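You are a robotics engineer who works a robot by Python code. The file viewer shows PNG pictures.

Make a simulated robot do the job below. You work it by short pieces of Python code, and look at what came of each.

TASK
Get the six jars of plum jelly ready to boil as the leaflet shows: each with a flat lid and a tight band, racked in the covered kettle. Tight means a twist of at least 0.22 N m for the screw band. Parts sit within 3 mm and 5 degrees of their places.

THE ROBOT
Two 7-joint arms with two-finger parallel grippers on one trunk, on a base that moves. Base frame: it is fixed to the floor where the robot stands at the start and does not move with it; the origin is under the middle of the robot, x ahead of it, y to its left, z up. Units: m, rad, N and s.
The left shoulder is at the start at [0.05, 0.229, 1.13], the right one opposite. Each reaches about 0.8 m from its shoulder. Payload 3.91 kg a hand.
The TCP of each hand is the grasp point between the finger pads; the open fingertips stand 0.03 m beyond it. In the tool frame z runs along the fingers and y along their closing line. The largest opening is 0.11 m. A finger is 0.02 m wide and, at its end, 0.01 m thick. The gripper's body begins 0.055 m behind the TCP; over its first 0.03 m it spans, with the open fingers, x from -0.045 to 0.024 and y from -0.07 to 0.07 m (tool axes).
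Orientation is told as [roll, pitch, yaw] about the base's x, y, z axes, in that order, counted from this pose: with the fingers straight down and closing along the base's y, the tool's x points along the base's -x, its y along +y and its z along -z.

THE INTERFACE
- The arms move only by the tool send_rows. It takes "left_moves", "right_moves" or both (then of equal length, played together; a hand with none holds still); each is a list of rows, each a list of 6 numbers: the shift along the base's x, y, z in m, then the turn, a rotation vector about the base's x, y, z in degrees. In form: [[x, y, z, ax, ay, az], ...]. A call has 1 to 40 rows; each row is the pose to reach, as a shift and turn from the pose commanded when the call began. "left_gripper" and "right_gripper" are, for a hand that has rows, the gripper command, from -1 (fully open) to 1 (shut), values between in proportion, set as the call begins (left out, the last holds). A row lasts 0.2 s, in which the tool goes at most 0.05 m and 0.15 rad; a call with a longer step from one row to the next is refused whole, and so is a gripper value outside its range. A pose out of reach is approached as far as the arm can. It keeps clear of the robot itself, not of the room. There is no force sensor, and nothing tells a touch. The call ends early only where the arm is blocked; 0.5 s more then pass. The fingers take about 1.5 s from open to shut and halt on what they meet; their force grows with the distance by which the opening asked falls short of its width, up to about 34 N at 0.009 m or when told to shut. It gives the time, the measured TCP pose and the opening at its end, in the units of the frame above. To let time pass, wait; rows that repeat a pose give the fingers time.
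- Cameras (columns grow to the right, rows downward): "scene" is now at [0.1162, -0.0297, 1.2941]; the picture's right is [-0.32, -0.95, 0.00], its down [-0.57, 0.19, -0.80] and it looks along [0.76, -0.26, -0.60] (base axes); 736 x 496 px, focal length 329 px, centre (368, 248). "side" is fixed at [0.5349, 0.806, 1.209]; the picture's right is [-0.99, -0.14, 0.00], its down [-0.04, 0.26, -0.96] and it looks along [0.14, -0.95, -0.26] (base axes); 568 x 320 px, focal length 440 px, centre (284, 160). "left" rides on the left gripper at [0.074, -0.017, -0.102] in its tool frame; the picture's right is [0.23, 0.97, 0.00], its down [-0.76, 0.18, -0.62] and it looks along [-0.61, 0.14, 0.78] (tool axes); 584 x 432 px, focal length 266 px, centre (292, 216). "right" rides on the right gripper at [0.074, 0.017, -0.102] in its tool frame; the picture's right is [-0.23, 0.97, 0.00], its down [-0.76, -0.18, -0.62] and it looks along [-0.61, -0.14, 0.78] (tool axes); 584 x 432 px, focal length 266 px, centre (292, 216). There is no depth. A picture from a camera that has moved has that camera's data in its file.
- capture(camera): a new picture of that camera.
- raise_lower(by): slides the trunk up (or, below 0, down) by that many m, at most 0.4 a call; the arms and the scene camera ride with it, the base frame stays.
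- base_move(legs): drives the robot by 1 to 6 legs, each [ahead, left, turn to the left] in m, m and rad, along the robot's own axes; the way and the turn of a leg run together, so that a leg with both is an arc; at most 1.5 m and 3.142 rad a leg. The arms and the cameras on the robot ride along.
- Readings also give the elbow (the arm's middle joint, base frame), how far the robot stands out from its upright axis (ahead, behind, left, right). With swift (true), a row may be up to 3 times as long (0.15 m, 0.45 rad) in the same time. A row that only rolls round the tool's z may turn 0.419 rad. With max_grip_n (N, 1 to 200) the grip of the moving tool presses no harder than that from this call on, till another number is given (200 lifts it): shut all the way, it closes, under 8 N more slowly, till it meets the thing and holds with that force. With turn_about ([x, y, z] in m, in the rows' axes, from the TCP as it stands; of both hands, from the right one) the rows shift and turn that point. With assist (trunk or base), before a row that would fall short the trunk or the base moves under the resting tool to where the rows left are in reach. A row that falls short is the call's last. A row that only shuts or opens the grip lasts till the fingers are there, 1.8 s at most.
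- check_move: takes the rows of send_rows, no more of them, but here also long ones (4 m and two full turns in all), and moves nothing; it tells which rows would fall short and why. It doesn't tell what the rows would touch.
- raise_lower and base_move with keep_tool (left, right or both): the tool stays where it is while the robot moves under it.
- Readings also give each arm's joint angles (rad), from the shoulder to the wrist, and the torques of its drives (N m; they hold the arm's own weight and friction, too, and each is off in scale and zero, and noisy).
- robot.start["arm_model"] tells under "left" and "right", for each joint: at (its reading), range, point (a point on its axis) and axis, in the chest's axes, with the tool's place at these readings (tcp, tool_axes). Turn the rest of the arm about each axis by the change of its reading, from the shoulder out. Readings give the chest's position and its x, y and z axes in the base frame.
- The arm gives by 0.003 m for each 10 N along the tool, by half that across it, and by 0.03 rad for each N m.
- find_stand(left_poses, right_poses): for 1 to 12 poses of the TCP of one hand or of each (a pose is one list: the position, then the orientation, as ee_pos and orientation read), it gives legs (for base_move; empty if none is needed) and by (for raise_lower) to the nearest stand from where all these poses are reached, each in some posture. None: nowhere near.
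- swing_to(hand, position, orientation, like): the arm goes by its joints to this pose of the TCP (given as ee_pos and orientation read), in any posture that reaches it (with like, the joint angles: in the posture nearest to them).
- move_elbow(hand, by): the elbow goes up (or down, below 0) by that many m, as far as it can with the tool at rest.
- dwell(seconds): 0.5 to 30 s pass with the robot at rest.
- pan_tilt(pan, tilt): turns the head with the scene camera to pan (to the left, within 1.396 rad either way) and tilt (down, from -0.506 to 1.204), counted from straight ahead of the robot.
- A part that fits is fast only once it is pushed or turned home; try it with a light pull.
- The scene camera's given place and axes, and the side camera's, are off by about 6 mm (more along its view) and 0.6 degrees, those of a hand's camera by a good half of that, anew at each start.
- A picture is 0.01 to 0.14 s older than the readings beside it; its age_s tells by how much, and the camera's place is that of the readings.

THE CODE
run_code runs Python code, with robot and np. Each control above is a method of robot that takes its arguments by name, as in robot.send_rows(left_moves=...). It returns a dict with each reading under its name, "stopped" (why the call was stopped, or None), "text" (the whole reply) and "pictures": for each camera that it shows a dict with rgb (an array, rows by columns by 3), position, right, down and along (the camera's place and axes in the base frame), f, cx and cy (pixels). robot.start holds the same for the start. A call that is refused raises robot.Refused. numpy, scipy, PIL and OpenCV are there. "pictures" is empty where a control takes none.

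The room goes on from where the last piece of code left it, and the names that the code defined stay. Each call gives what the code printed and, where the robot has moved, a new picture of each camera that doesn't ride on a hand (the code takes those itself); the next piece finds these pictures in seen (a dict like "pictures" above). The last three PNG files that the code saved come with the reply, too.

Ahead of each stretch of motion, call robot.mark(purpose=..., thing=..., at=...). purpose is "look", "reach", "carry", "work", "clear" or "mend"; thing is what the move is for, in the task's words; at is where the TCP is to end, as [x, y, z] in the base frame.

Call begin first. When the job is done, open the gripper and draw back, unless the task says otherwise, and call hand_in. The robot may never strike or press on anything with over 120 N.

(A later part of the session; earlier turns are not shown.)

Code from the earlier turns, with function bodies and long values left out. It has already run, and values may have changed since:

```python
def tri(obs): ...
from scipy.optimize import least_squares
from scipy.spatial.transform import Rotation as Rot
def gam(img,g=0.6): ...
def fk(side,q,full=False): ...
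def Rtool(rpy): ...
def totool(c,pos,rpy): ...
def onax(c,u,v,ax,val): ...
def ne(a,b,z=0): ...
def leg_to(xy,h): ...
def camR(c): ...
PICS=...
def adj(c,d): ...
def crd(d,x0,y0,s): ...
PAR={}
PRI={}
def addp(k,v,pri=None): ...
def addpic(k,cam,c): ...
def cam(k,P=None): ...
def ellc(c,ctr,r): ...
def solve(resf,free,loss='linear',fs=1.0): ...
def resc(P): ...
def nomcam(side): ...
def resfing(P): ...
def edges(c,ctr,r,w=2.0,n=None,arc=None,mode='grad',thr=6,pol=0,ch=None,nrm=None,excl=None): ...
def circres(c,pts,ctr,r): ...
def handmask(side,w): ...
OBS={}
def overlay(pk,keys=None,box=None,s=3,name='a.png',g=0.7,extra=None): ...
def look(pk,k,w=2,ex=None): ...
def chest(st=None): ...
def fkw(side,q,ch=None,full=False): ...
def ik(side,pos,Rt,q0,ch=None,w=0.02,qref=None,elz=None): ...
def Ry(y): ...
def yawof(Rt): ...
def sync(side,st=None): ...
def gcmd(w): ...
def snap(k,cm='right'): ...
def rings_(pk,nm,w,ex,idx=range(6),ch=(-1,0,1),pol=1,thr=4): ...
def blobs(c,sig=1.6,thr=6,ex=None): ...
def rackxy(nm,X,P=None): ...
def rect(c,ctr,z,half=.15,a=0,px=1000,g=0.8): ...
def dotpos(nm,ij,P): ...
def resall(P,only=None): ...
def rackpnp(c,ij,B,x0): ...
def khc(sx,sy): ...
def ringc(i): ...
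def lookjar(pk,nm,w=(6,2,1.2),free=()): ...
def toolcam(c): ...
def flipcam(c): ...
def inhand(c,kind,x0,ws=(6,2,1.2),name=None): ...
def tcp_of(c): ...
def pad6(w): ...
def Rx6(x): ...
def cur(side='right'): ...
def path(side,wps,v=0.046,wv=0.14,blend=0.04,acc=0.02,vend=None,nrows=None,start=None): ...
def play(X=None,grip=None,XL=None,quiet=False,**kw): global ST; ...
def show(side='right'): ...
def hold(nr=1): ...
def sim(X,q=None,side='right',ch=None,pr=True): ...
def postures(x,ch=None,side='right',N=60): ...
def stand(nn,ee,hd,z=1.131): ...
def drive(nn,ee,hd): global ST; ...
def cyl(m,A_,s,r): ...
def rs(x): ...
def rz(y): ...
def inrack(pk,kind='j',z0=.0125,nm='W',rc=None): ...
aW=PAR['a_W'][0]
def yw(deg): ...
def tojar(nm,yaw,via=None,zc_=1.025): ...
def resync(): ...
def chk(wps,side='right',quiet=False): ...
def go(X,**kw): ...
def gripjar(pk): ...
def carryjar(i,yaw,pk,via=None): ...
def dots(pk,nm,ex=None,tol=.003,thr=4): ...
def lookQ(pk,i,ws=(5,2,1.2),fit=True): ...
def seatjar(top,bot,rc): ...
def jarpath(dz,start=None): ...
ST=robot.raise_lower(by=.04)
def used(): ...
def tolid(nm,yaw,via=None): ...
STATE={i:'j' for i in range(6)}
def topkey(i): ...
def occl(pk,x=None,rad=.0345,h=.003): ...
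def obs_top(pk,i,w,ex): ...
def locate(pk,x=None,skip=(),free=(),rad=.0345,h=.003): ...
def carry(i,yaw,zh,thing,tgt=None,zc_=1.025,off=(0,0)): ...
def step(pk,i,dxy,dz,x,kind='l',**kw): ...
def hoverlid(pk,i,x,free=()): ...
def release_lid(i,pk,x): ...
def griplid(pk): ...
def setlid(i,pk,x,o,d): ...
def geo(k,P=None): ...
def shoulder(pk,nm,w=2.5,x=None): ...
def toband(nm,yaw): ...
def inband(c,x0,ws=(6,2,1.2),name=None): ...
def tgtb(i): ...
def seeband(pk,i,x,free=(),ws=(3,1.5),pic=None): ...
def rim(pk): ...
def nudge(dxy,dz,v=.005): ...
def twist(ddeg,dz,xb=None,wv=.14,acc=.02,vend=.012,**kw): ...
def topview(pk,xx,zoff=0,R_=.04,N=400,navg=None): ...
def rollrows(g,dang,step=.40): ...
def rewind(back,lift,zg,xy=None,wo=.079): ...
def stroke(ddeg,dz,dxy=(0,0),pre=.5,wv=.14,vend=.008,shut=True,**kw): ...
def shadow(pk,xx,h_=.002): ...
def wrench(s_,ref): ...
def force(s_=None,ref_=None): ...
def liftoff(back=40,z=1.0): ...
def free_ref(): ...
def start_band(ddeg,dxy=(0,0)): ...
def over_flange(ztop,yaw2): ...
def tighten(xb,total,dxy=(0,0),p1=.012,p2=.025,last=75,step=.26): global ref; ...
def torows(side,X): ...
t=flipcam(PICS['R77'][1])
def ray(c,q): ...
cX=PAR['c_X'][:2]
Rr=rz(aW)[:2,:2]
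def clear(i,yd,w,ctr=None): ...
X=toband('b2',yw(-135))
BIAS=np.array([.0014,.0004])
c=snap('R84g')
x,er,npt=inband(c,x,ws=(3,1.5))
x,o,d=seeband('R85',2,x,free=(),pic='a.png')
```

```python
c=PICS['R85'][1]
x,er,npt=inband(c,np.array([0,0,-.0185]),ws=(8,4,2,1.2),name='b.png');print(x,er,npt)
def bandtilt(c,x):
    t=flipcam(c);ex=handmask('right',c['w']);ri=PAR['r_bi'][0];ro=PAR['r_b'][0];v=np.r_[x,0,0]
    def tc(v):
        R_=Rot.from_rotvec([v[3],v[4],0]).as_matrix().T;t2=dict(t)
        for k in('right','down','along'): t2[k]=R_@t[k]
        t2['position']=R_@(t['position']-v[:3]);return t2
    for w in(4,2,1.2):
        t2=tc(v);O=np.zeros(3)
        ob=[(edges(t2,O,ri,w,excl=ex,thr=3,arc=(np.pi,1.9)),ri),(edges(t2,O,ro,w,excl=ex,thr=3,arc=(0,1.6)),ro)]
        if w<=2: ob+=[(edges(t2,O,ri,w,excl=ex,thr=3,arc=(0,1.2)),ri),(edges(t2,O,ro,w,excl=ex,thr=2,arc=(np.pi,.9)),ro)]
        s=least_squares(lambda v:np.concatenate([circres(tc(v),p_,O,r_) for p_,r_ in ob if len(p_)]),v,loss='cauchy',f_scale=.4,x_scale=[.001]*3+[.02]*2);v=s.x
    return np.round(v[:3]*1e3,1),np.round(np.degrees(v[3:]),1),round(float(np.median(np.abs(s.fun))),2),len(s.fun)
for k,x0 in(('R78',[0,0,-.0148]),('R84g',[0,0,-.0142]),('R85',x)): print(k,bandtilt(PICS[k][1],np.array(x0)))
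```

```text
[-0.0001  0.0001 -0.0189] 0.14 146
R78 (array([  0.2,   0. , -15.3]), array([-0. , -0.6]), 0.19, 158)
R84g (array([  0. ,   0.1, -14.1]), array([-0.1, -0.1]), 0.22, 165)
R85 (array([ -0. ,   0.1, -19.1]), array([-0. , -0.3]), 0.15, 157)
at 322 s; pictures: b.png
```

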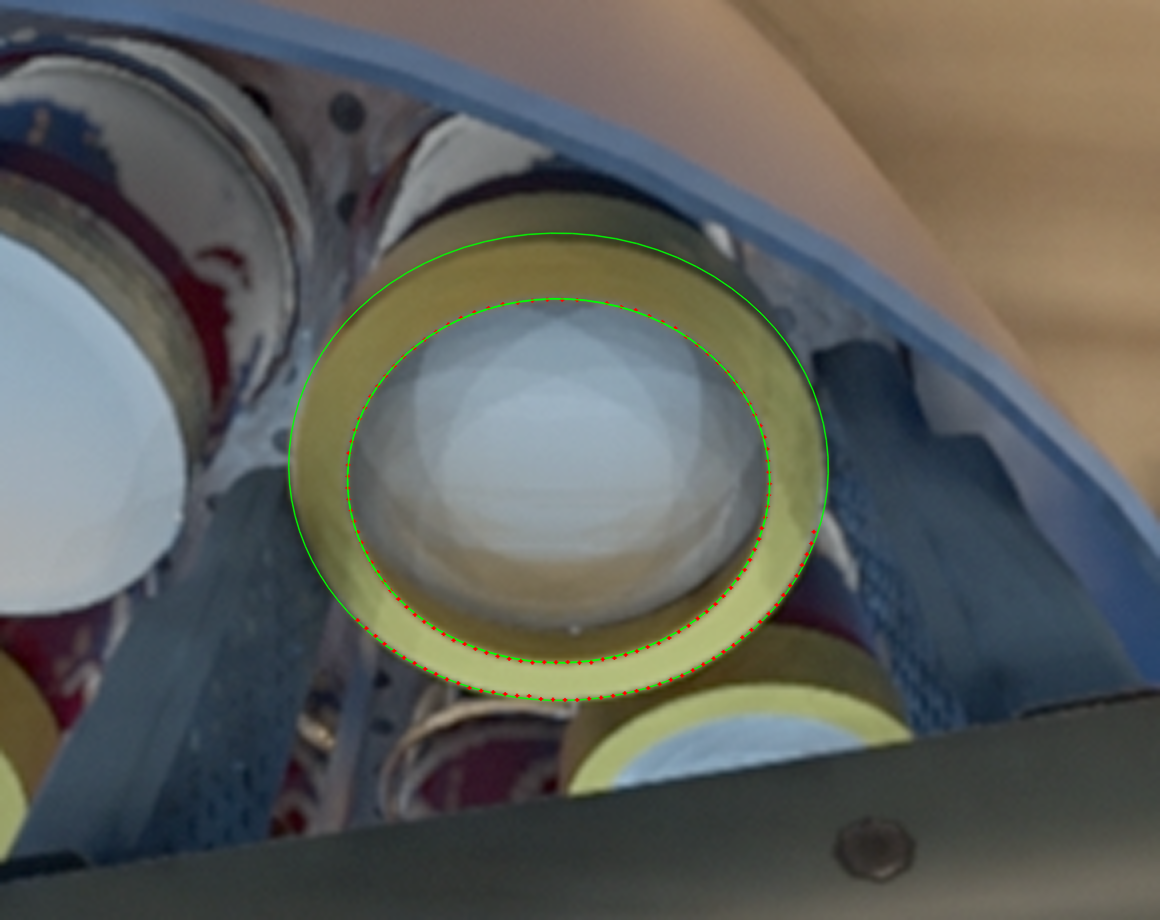

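```python
def obs_top(pk,i,w,ex):
    k=topkey(i);c=cam(pk);ctr,r_=geo(k)
    if (np.array(ctr)-c['position'])@c['along']<.05: return 0
    if STATE[i]=='l': pts=edges(c,ctr,r_,w,excl=ex,thr=3)
    elif STATE[i]=='b':
        u=np.array(c['position'])[:2]-np.array(ctr)[:2]
        pts=edges(c,ctr,r_,w,pol=0,ch=(1,0,-1),excl=ex,thr=3,arc=(np.arctan2(u[1],u[0]),2.0))
    else: pts=edges(c,ctr,r_,w,pol=1,ch=(0,1,0),excl=ex,thr=3)
    if len(pts)<12: pts=pts[:0]
    OBS[(pk,k)]=(pts,.3*max(1,np.sqrt(len(pts)/8)));return len(pts)
p,Rt=locate('R85',x,skip=(2,),rad=.0375,h=.016);o=p+Rt@x;d=o[:2]-tgtb(2);print(d*1e3,o,(PAR['c_N2']-tgtb(2))*1e3)
g=cur();g[:2]-=d*.85;g[2]-=.0005;go(path('right',[g],v=.005,acc=.003,vend=.003),grip=1,max_grip_n=200,quiet=True)
x,o,d=seeband('R86',2,x,pic='a.png')
```

```text
located by dots 4 rim 0 tops [0, 0, 108, 33, 0] tcp-cmd [-3.   1.6  0.3] pose corr [-1.2855 -1.1079 -2.7852 -0.0519 -1.8888 -0.3645]
[-1.7578  2.0597] [ 0.7652 -0.3844  0.9229] [-0.2226  0.1745]
  located by dots 4 rim 0 tops [0, 12, 105, 35, 0] tcp-cmd [-2.7  0.7  0.6] pose corr [-0.0953 -0.5635 -0.6174 -1.2401 -1.5597  1.2291]
band in hand [-0.0001  0.0001 -0.0189] 0.11 143 off mm [-0.0322 -0.5407] top z 0.9227 w 0.0715 tilt [-0.003 -0.001]
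at 323 s; pictures: scene, side, a.png
```

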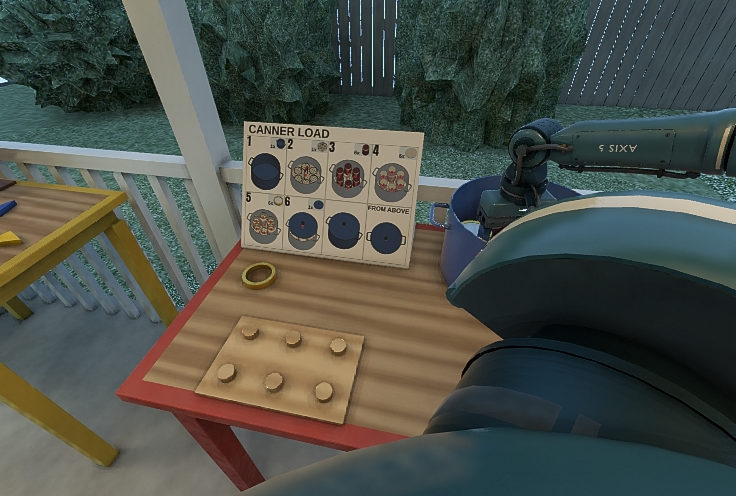

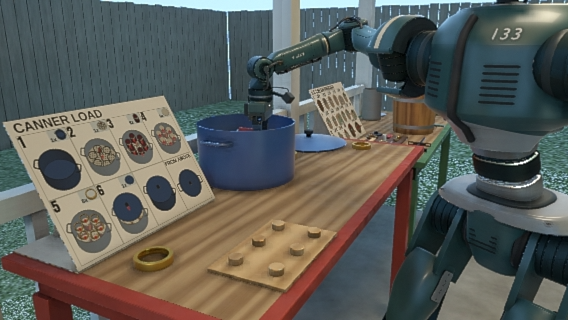

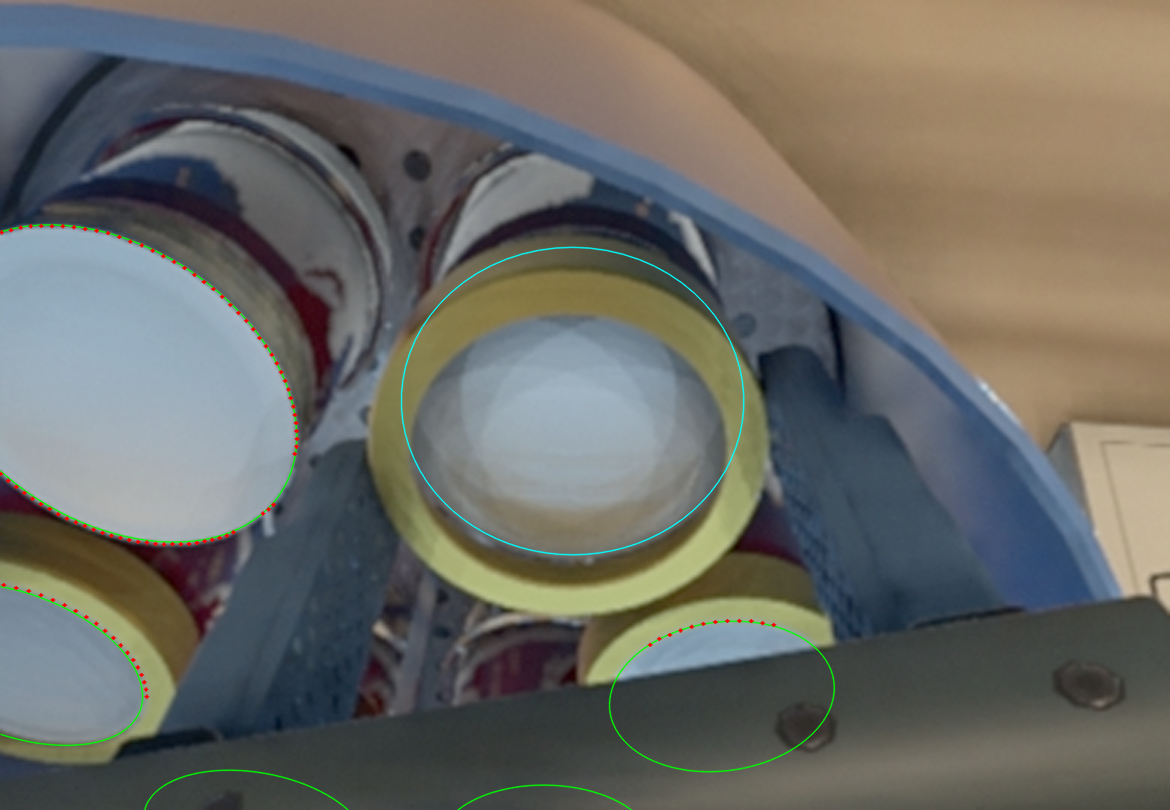

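```python
def seat(i,pk):
    global x,o,d
    g=cur();nudge(-d*(.7 if np.linalg.norm(d)>.001 else 0),(.9149-x[2]-.003)-g[2]);show();force()
    x,o,d=seeband(pk,i,x)
    assert .9125<o[2]<.9168,'band not down on the thread'
seat(2,'R87')
robot.mark(purpose='work',thing='screw band',at=[float(tgtb(2)[0]),float(tgtb(2)[1]),.939])
start_band(-103)
x,o,d=seeband('R88',2,x);print(o,ringc(2))
assert ST['right_width']>.0695 and o[2]<.9155
def over_flange(ztop,yaw2,wo=.0772):
    g=cur();g[2]=ztop+.0295+.0045
    go(np.vstack([hold(1),path('right',[g],v=.015,acc=.008,vend=.01)]),grip=gcmd(wo),quiet=True)
    go(rollrows(cur(),yaw2-cur()[3]),grip=gcmd(.057))
over_flange(.9135,yw(35))
x,o,d=seeband('R89',2,np.array([0,0,-.034]),ws=(6,2,1.2),pic='a.png');print(o,ringc(2),ST["right joints allow a turn about the tool's z of"])
```

```text
t 323.4 p [ 0.7703 -0.3886  0.9333] err mm [ 0.6 -0.7  2.5] [-0.7  0.9  2.4] rot [ 0.002 -0.008 -0.002] w 0.0715 
   q [ 1.166  2.047 -1.489  1.915 -1.491  1.241 -2.534] tq [-0.77  4.84  4.59 -1.16 -0.29 -0.14  0.1 ] elb [ 0.522  -0.5292  1.2175]
   force [ 1.06 -1.09 -4.25 -0.05] tq7 net 0.033
  located by dots 4 rim 0 tops [0, 0, 112, 23, 0] tcp-cmd [-2.3  0.9  3.1] pose corr [-0.4417 -0.8452 -1.1653 -0.1738 -0.5336 -0.6896]
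band in hand [-0.0004  0.0001 -0.0188] 0.23 147 off mm [ 0.2602 -0.3613] top z 0.9152 w 0.0715 tilt [-0.007 -0.001]
t 327.0 p [ 0.77   -0.3874  0.9322] err mm [0.3 0.5 3.9] [-0.9  0.4  3. ] rot [-0.005 -0.001  0.004] w 0.0715 
   q [ 1.119  2.042 -1.468  1.911 -1.482  1.223 -0.74 ] tq [-1.63  4.15  3.01 -1.08 -0.08 -0.33  0.14] elb [ 0.5245 -0.5239  1.2214]
   force [  1.32   0.01 -10.05  -0.1 ] tq7 net 0.073
  located by dots 9 rim 22 tops [60, 53, 0, 0, 15] tcp-cmd [-0.3  0.1  2. ] pose corr [-0.3481 -1.0473  1.3607  1.2264  1.6509 -4.4213]
band in hand [-0.0003  0.0001 -0.0187] 0.22 145 off mm [ 2.6789 -1.1407] top z 0.9117 w 0.0715 tilt [-0.001  0.004]
[ 0.7696 -0.3876  0.9117] [ 0.7673 -0.3881]
t 330.3 p [ 0.7695 -0.3881  0.9482] err mm [-0.2 -0.2  0.7] [ 0.4 -0.9 -0.4] rot [ 0.001 -0.001  0.006] w 0.0565 
   q [ 1.196  2.061 -1.459  1.92  -1.48   1.302 -2.862] tq [-0.34  4.7   5.68 -1.38  0.01 -0.1   0.06] elb [ 0.5149 -0.5309  1.2155]
  located by dots 8 rim 0 tops [0, 15, 119, 36, 28] tcp-cmd [-2.5 -0.1  1. ] pose corr [-0.252  -0.0744 -1.9202 -0.68   -0.2791  1.0122]
band in hand [ 0.      0.0007 -0.0337] 0.2 109 off mm [ 0.1362 -0.7812] top z 0.9148 w 0.0565 tilt [-0.001 -0.002]
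[ 0.7671 -0.3873  0.9148] [ 0.7673 -0.3881] [5.76, 0.0]
at 330 s; pictures: scene, side, a.png
```

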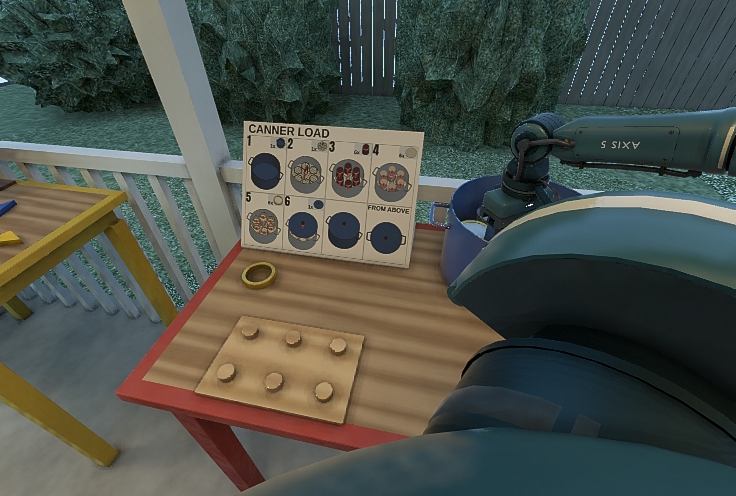

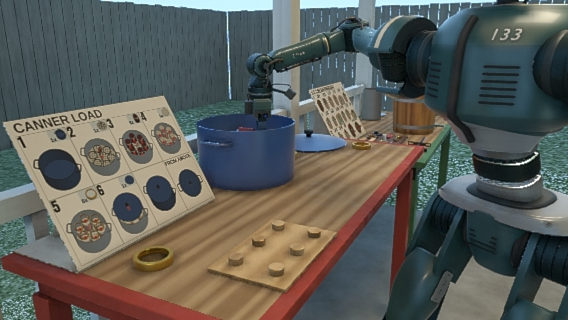

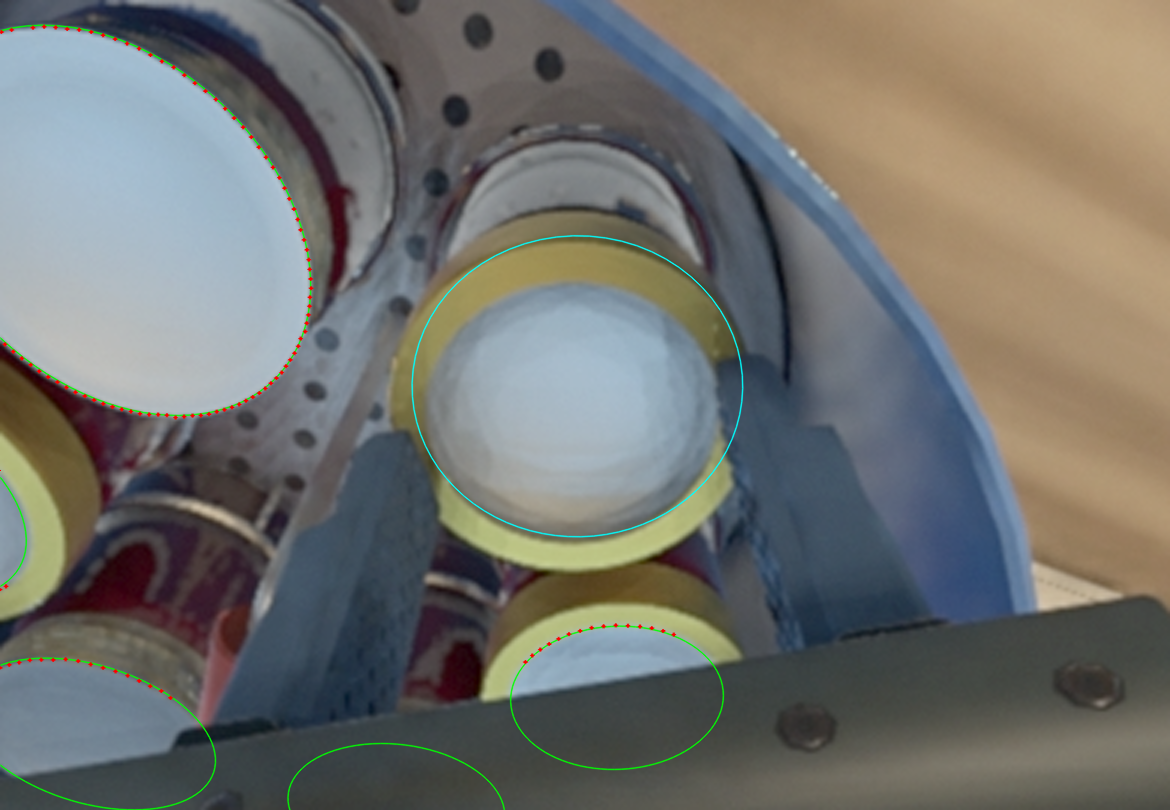

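```python
tighten(x,328,dxy=.7*(ringc(2)-o[:2]))
x,o,d=seeband('R90',2,np.array([0,0,-.030]),ws=(5,2,1.2),pic='a.png');print(o,ringc(2))
```

```text
rows 5 18 12
t 337.5 p [ 0.7703 -0.3869  0.9384] err mm [ 0.6  0.9 24.4] [-0.6  1.4 21. ] rot [ 0.006 -0.01   0.015] w 0.0567 
   q [ 1.054  2.049 -1.421  1.902 -1.443  1.194  2.845] tq [-8.64 -3.64 -9.21  0.3  -0.09 -0.84  0.46] elb [ 0.5272 -0.5233  1.2318]
   force [  4.14   1.08 -54.63  -0.4 ] tq7 net 0.393
  located by dots 12 rim 15 tops [14, 0, 67, 0, 59] tcp-cmd [-1.7  0.6 24.4] pose corr [ 0.5305 -0.9643 -1.0471 -0.4864  2.1083 -4.6242]
band in hand [ 0.0001 -0.0006 -0.0297] 0.16 102 off mm [ 1.8247 -0.9754] top z 0.9087 w 0.0567 tilt [-0.008 -0.002]
[ 0.7688 -0.3875  0.9087] [ 0.7673 -0.3881]
at 337 s; pictures: scene, side, a.png
```

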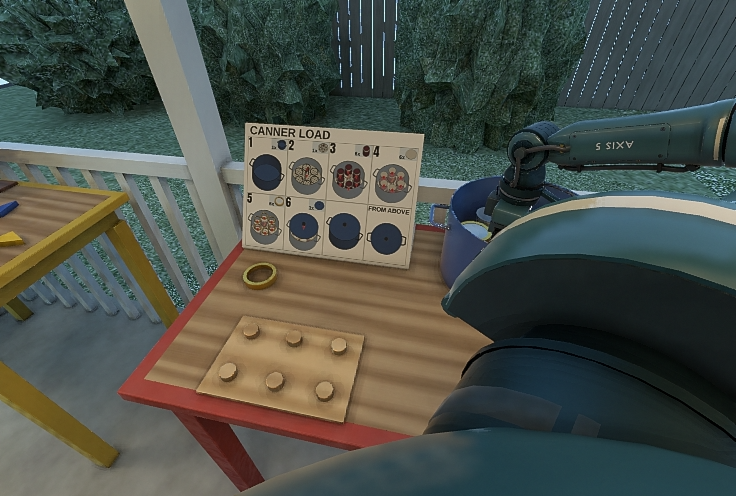

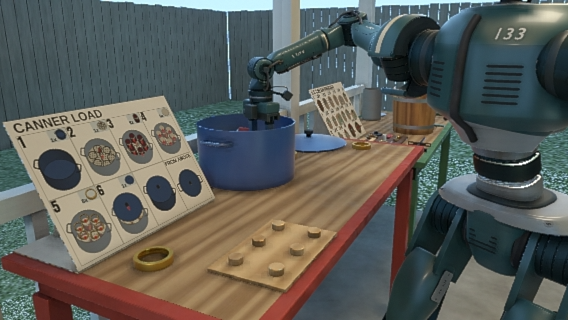

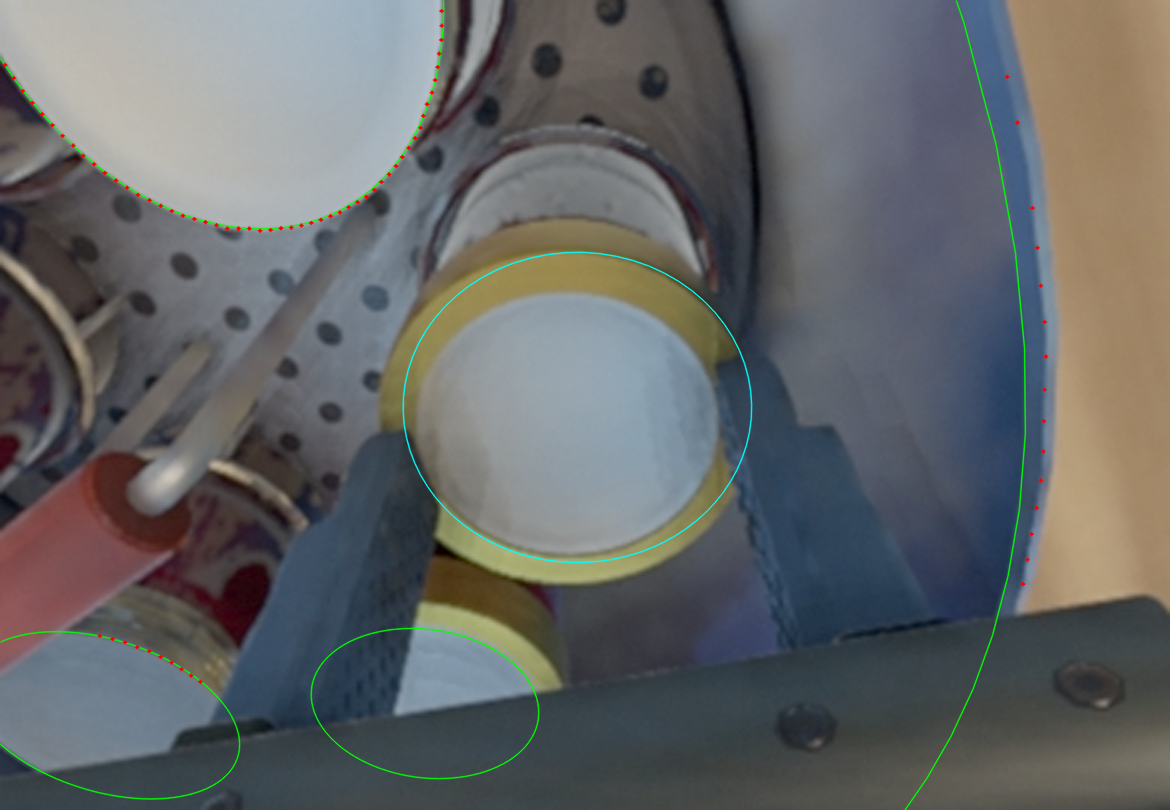

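```python
STATE[2]='b';addp('c_B2',np.array([.7685,-.3877]))
liftoff();c=snap('R91');locate('R91');overlay('R91',s=2,name='b.png')
X=toband('b1',yw(-135));print(len(X));sim(X);go(X,grip=gcmd(.084))
c=snap('R92');x,er,npt=inband(c,np.array([0,0,-.016]),name='a.png');print(x,er,npt)
```

```text
located by dots 16 rim 46 tops [88, 21, 34, 51, 0, 35] tcp-cmd [-1.8 -0.4 -1.7] pose corr [ 0.7232 -0.9121 -1.3044 -0.2033  2.7653 -2.9381]
25
q [ 1.2222  0.3814 -1.2335  0.6287 -1.9224  1.4262  0.4722] err 0.0 min elbow z 1.071 elb [ 0.6933 -0.1282  1.0712]
t 346.2 p [0.8836 0.1003 0.8314] err mm [-0.3  1.5  0.2] [ 1.2 -0.  -0.5] rot [-0.003 -0.001 -0.003] w 0.0835 
   q [ 1.223  0.374 -1.234  0.616 -1.925  1.424  0.469] tq [17.87  0.73  3.08  1.03 -0.05 -0.01  0.04] elb [ 0.692  -0.1273  1.0706]
[-0.0001  0.0006 -0.015 ] 0.15 157
at 346 s; pictures: scene, side, b.png, a.png
```

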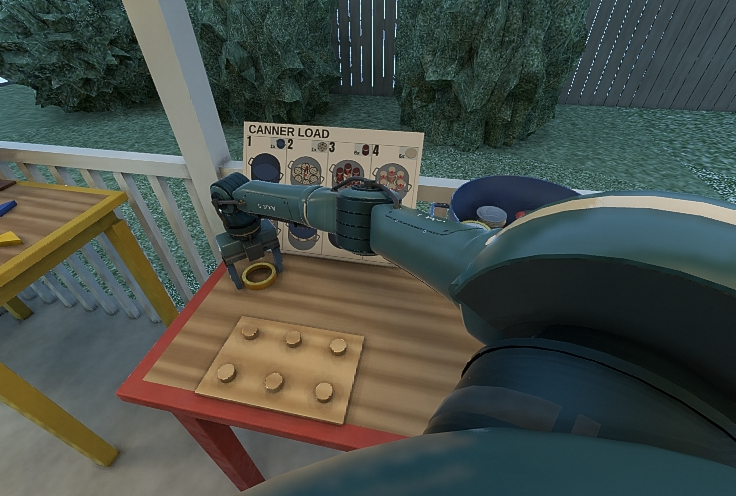

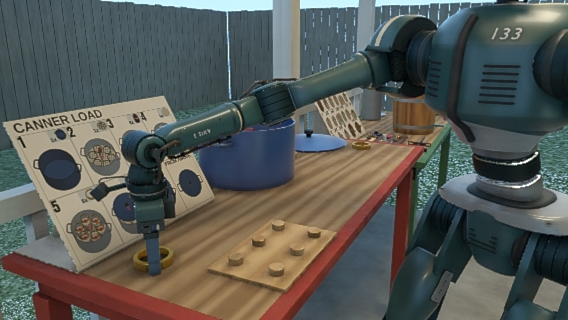

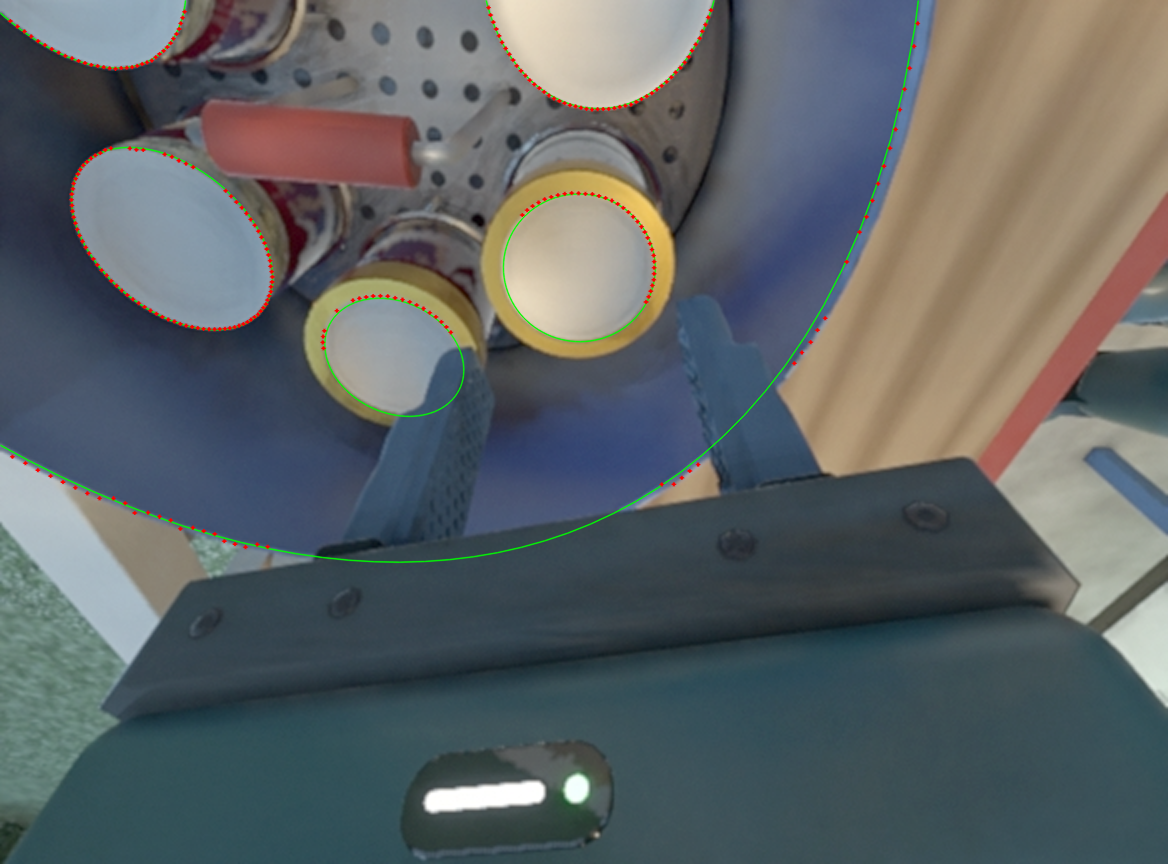

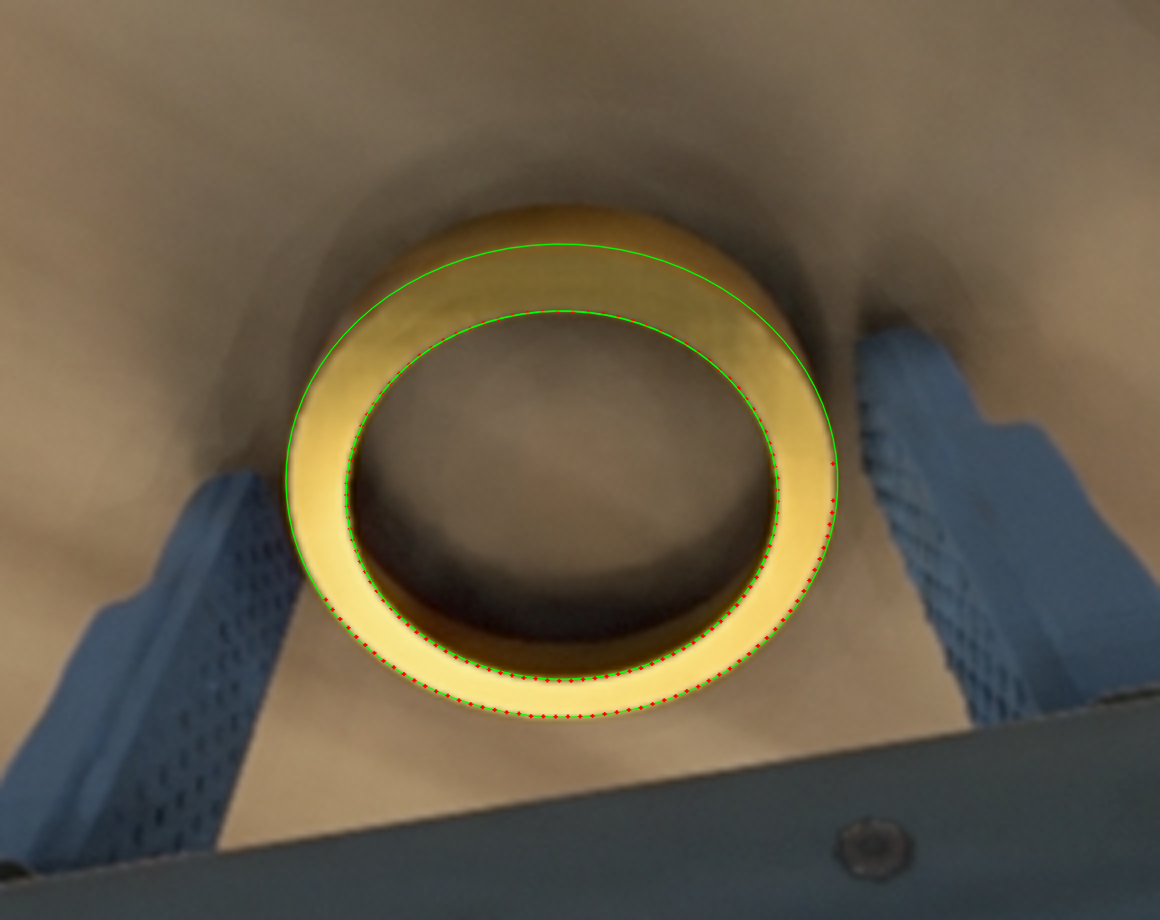

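```python
print(PAR['c_K'],PRI.get('c_K'),PAR['z_K'],{k:v for k,v in PAR.items() if k.startswith('r_')})
def fitK(pks,extra=()):
    K0=PAR['c_K'].copy();sv={k:PAR['p_'+k].copy() for k in pks}
    sd,_=solve(lambda P:resall(P,pks),['c_K']+['p_'+k for k in pks]+list(extra),loss='c')
    print(pks,'K-X mm',(PAR['c_K']-PAR['c_X'])*1e3,sd['c_K']*1e3,[PAR[k] for k in extra]);K=PAR['c_K'].copy();PAR['c_K']=K0
    for k in pks: PAR['p_'+k]=sv[k]
    return K
for pks in(['R64','R65'],['R68'],['R76'],['R78','R80'],['R82'],['R83'],['R88'],['R90'],['R91']): fitK(pks)
```

```text
[ 0.8264 -0.4531] None [0.969] {'r_j': array([0.0317]), 'r_l': array([0.0333]), 'r_b': array([0.0361]), 'r_ji': array([0.0279]), 'r_bi': array([0.0284]), 'r_K': array([0.1437]), 'r_T': array([0.1381]), 'r_ring': array([0.0375]), 'r_Ki': array([0.1427]), 'r_S': array([0.0313])}
['R64', 'R65'] K-X mm [ 2.1102 -0.9696] [0.724  0.1537] []
['R68'] K-X mm [ 1.666  -2.0349] [0.3282 0.1453] []
['R76'] K-X mm [ 0.7804 -0.5727] [0.7782 0.2802] []
['R78', 'R80'] K-X mm [ 1.9352 -0.9155] [0.2978 0.1114] []
['R82'] K-X mm [ 1.8642 -0.8609] [0.397  0.1415] []
['R83'] K-X mm [ 1.9605 -1.0976] [1.1177 0.4136] []
['R88'] K-X mm [ 0.929  -0.3686] [0.3149 0.1746] []
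['R90'] K-X mm [0.0908 0.7376] [0.2594 0.4063] []
['R91'] K-X mm [1.7264 2.3489] [0.2067 0.5022] []
at 346 s; pictures: none, as the robot has not moved
```

```python
_rim1=rim
def rim(pk):
    if np.hypot(*(cam(pk)['position'][:2]-PAR['c_K']))>.135: return 0
    c=cam(pk);ex=handmask('right',PICS[pk][1]['w'])
    pts=edges(c,[*PAR['c_K'],PAR['z_K'][0]],PAR['r_Ki'][0],2,n=240,excl=ex,thr=3,pol=1);OBS[(pk,('K','Ki'))]=(pts,1.5*max(1,np.sqrt(len(pts)/8)));return len(pts)
go(hold(1),grip=1,max_grip_n=200,quiet=True);print(ST['right_width'])
c=snap('R92g');x,er,npt=inband(c,x,ws=(3,1.5));print(x,er,npt)
carry(0,yw(-65),.9405,'screw band',tgt=tgtb(0)+BIAS,off=x)
ref=np.array(ST['right_joint torques'])
x,o,d=seeband('R93',0,x,ws=(7,3,1.2),pic='a.png')
```

```text
0.0717
[-0.0001  0.0001 -0.015 ] 0.13 140
rows 23
t 352.3 p [ 0.9133 -0.4349  0.9409] err mm [ 1.9 -1.4  0.4] [ 2.3 -1.4 -0. ] rot [-0.003 -0.003 -0.001] w 0.0717 
   q [ 1.061  1.667 -1.262  1.162 -1.45   1.403 -1.473] tq [ 4.51  6.94  5.55 -1.55 -0.02  0.01  0.02] elb [ 0.6195 -0.4742  1.1762]
  located by dots 15 rim 0 tops [16, 19, 56, 0, 12] tcp-cmd [-0.6  0.9  0.9] pose corr [-0.8908  0.0861  0.1947 -0.7479  4.0751 -2.6234]
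band in hand [-0.0004  0.0001 -0.0147] 0.17 140 off mm [0.9605 1.4623] top z 0.9267 w 0.0717 tilt [-0.006  0.002]
at 352 s; pictures: scene, side, a.png
```

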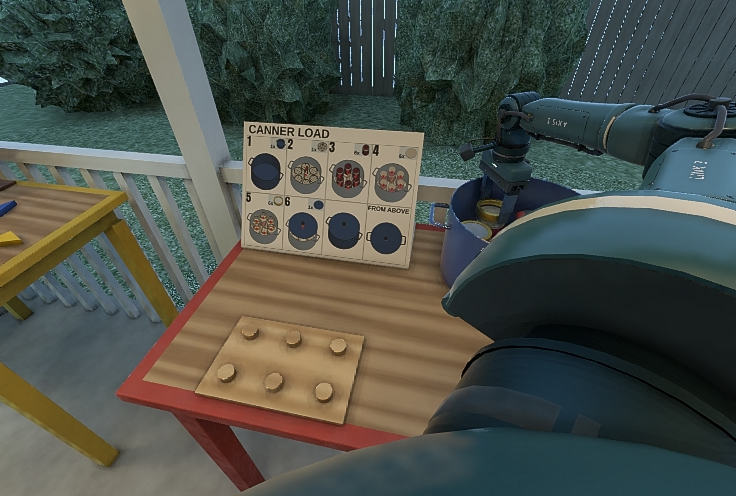

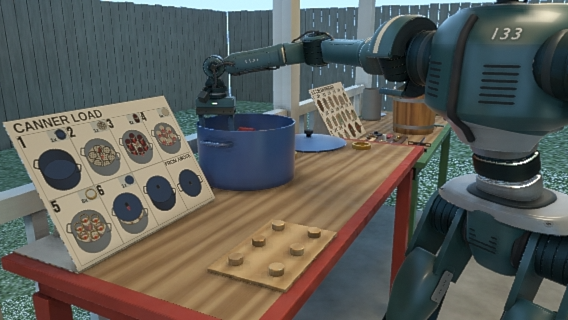

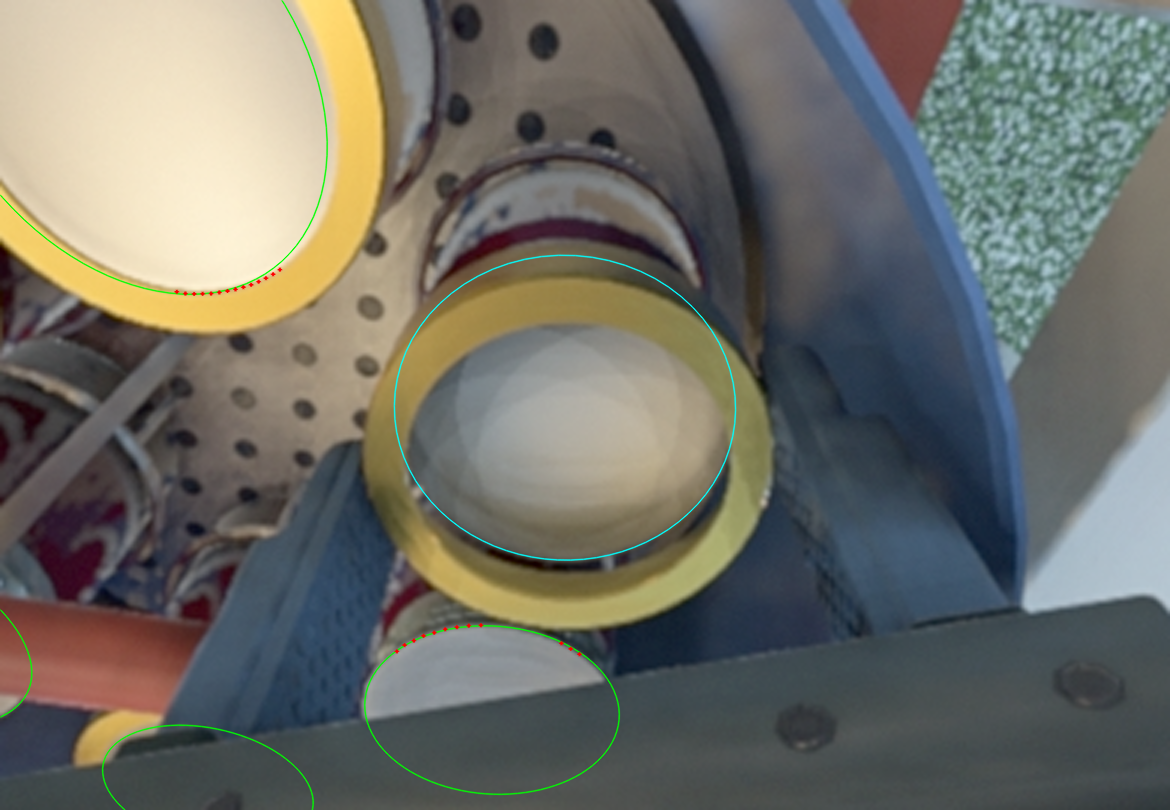

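```python
def seat(i,pk,k=.9):
    global x,o,d
    g=cur();a=g.copy();a[:2]-=d*k;a[2]-=.002;b=a.copy();b[2]=.9149-x[2]-.003
    go(path('right',[a,b],v=.0045,acc=.003,vend=.003,blend=.001));force()
    x,o,d=seeband(pk,i,x)
    assert .9125<o[2]<.9168,'band not down on the thread'
seat(0,'R94')
robot.mark(purpose='work',thing='screw band',at=[float(tgtb(0)[0]),float(tgtb(0)[1]),.939])
start_band(-93)
x,o,d=seeband('R95',0,x);print(o,ringc(0))
assert ST['right_width']>.0695 and o[2]<.9158
over_flange(.9138,yw(12))
x,o,d=seeband('R96',0,np.array([0,0,-.034]),ws=(6,2,1.2),pic='a.png');print(o,ringc(0),ST["right joints allow a turn about the tool's z of"])
```

```text
t 353.4 p [ 0.912  -0.4362  0.929 ] err mm [ 1.5 -1.3  2.4] [ 1.3 -0.8  1.7] rot [-0.001 -0.003 -0.001] w 0.0717 
   q [ 1.042  1.665 -1.288  1.161 -1.429  1.363 -1.48 ] tq [ 2.78  6.16  4.13 -1.36  0.   -0.04  0.07] elb [ 0.6195 -0.4742  1.1762]
   force [ 0.22 -0.03 -5.47 -0.05] tq7 net 0.003
  located by dots 14 rim 9 tops [13, 15, 31, 0, 13] tcp-cmd [-1.   0.9  2.9] pose corr [-0.4639  0.597  -0.9038 -0.2809  2.0211 -1.44  ]
band in hand [-0.0004  0.0002 -0.0146] 0.16 138 off mm [-0.3401  0.2956] top z 0.9149 w 0.0717 tilt [-0.004 -0.   ]
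t 356.7 p [ 0.9114 -0.4335  0.927 ] err mm [0.9 1.4 2.9] [ 1.7 -0.8  3.4] rot [-0.002 -0.003  0.006] w 0.0717 
   q [ 0.96   1.665 -1.22   1.157 -1.417  1.354  0.134] tq [ 1.4   6.87  2.6  -1.    0.11  0.33  0.14] elb [ 0.6215 -0.4739  1.1765]
   force [-1.93 -0.24 -8.21 -0.13] tq7 net 0.073
  located by dots 8 rim 0 tops [0, 0, 0, 0, 43] tcp-cmd [ 0.7 -0.6  3.6] pose corr [ 0.7268 -0.7586 -0.8079 -1.7277  1.2968 -1.4357]
band in hand [-0.0008  0.0002 -0.014 ] 0.15 138 off mm [ 2.0723 -1.8299] top z 0.9137 w 0.0717 tilt [-0.004  0.002]
[ 0.9121 -0.4356  0.9137] [ 0.9086 -0.4351]
t 361.3 p [ 0.9108 -0.4353  0.947 ] err mm [ 0.3 -0.4 -0.8] [ 1.2 -0.4 -1.4] rot [ 0.001 -0.001  0.004] w 0.0565 
   q [ 0.894  1.684 -1.112  1.171 -1.419  1.4   -2.826] tq [ 3.71  9.65  5.39 -1.48 -0.04 -0.06  0.06] elb [ 0.6169 -0.4767  1.1857]
  located by dots 11 rim 2 tops [15, 0, 0, 0, 100] tcp-cmd [-2.2  0.8 -0.7] pose corr [-1.0404 -1.3882 -0.9362  0.5097 -0.7178 -2.01  ]
band in hand [ 0.0007  0.0001 -0.0335] 0.12 102 off mm [-1.0922 -0.2331] top z 0.9137 w 0.0565 tilt [0.002 0.001]
[ 0.9089 -0.434   0.9137] [ 0.9086 -0.4351] [5.76, -0.175]
at 361 s; pictures: scene, side, a.png
```

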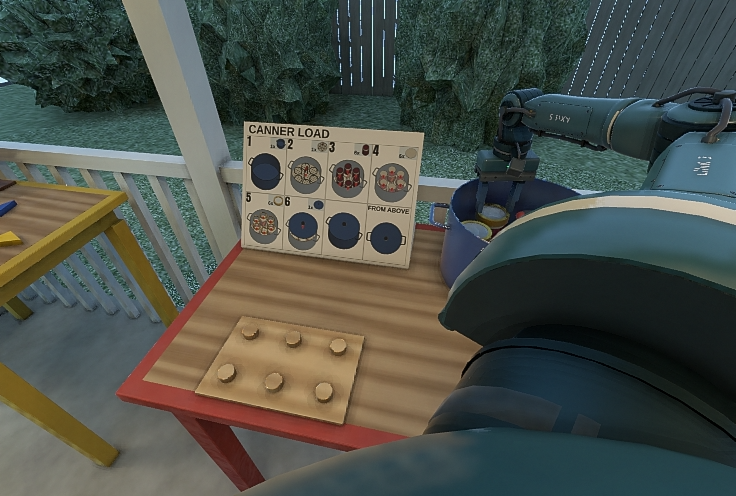

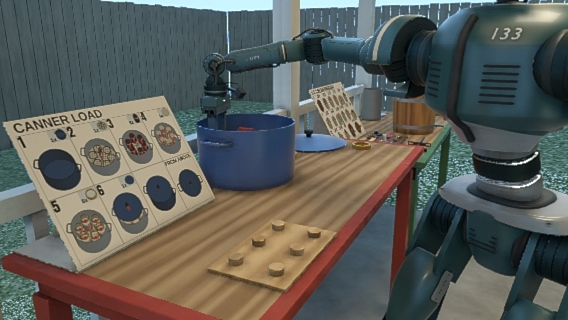

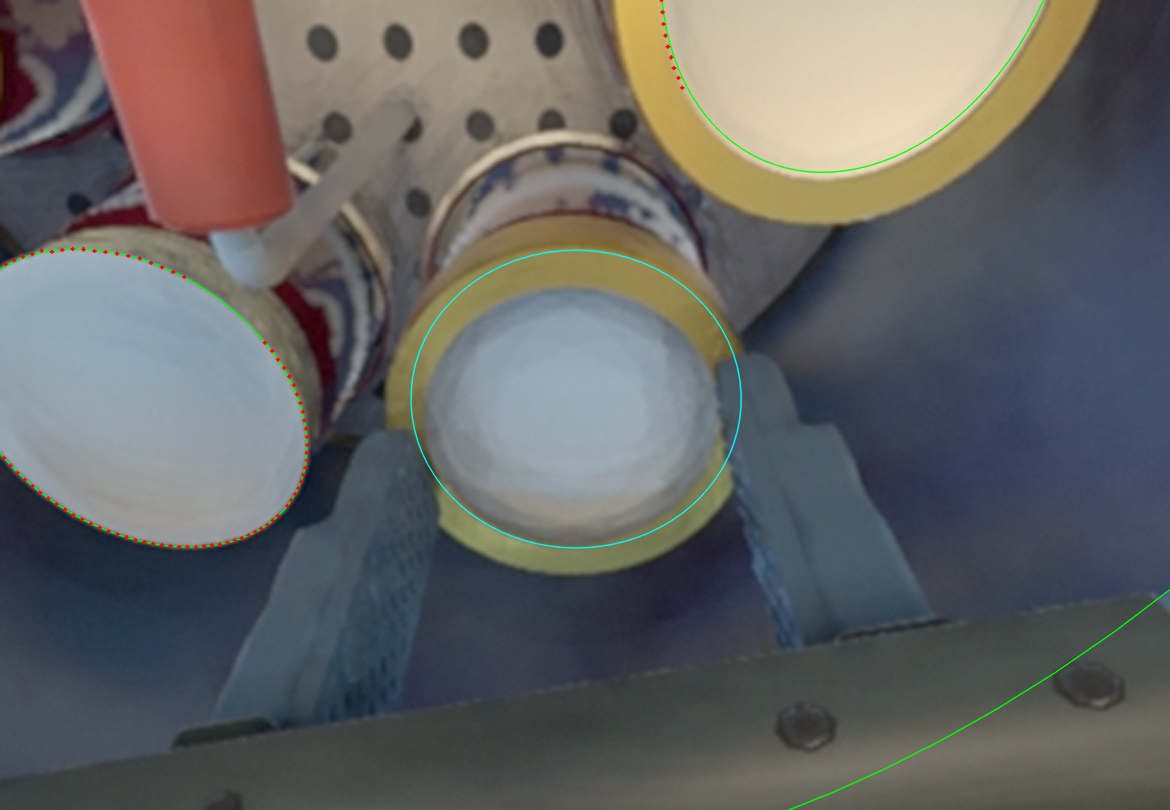

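```python
tighten(x,328,dxy=.7*(ringc(0)-o[:2]))
x,o,d=seeband('R97',0,np.array([0,0,-.030]),ws=(5,2,1.2),pic='a.png');print(o,ringc(0))
def refit(i,pks,skip={}):
    k=topkey(i)
    for w in(6,3,1.5):
        for pk in pks:
            ex=occl(pk,*skip.get(pk,(None,)));obs_top(pk,i,w,ex)
        sd,_=solve(lambda P:resall(P,pks),['c_'+k[0]]+['p_'+pk for pk in pks],loss='c')
    print(i,PAR['c_'+k[0]],'off ring mm',(PAR['c_'+k[0]]-ringc(i))*1e3,sd['c_'+k[0]]*1e3,[len(OBS[(pk,k)][0]) for pk in pks])
sk={'R93':(np.array([0,0,-.0147]),.0375,.016),'R94':(np.array([0,0,-.0147]),.0375,.016),'R96':(np.array([0,0,-.0335]),.0375,.016),'R97':(np.array([0,0,-.03]),.0375,.016)}
refit(1,['R91','R93','R94','R96','R97'],sk)
overlay('R96',s=2,name='b.png')
```

```text
rows 5 18 12
t 368.5 p [ 0.9117 -0.4381  0.9384] err mm [ 0.7 -2.5 24.4] [-1.9 -0.6 20.1] rot [ 0.007 -0.017  0.009] w 0.0565 
   q [ 0.801  1.679 -1.068  1.147 -1.384  1.349  2.873] tq [-6.39 -3.83 -6.91  0.63  0.02 -0.26  0.38] elb [ 0.6175 -0.4754  1.1816]
   force [  1.5    0.24 -43.67  -0.33] tq7 net 0.313
  located by dots 7 rim 7 tops [31, 0, 0, 0, 108] tcp-cmd [-3.  -0.8 25.6] pose corr [-0.747  -0.2153 -1.1557  0.5882  2.852  -4.5018]
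band in hand [ 0.0008  0.0003 -0.0303] 0.13 106 off mm [-0.9218 -1.871 ] top z 0.9093 w 0.0565 tilt [-0.015 -0.006]
[ 0.9091 -0.4357  0.9093] [ 0.9086 -0.4351]
1 [ 0.8545 -0.3707] off ring mm [2.9419 0.1504] [0.0848 0.0633] [16, 49, 48, 40, 71]
at 369 s; pictures: scene, side, a.png, b.png
```

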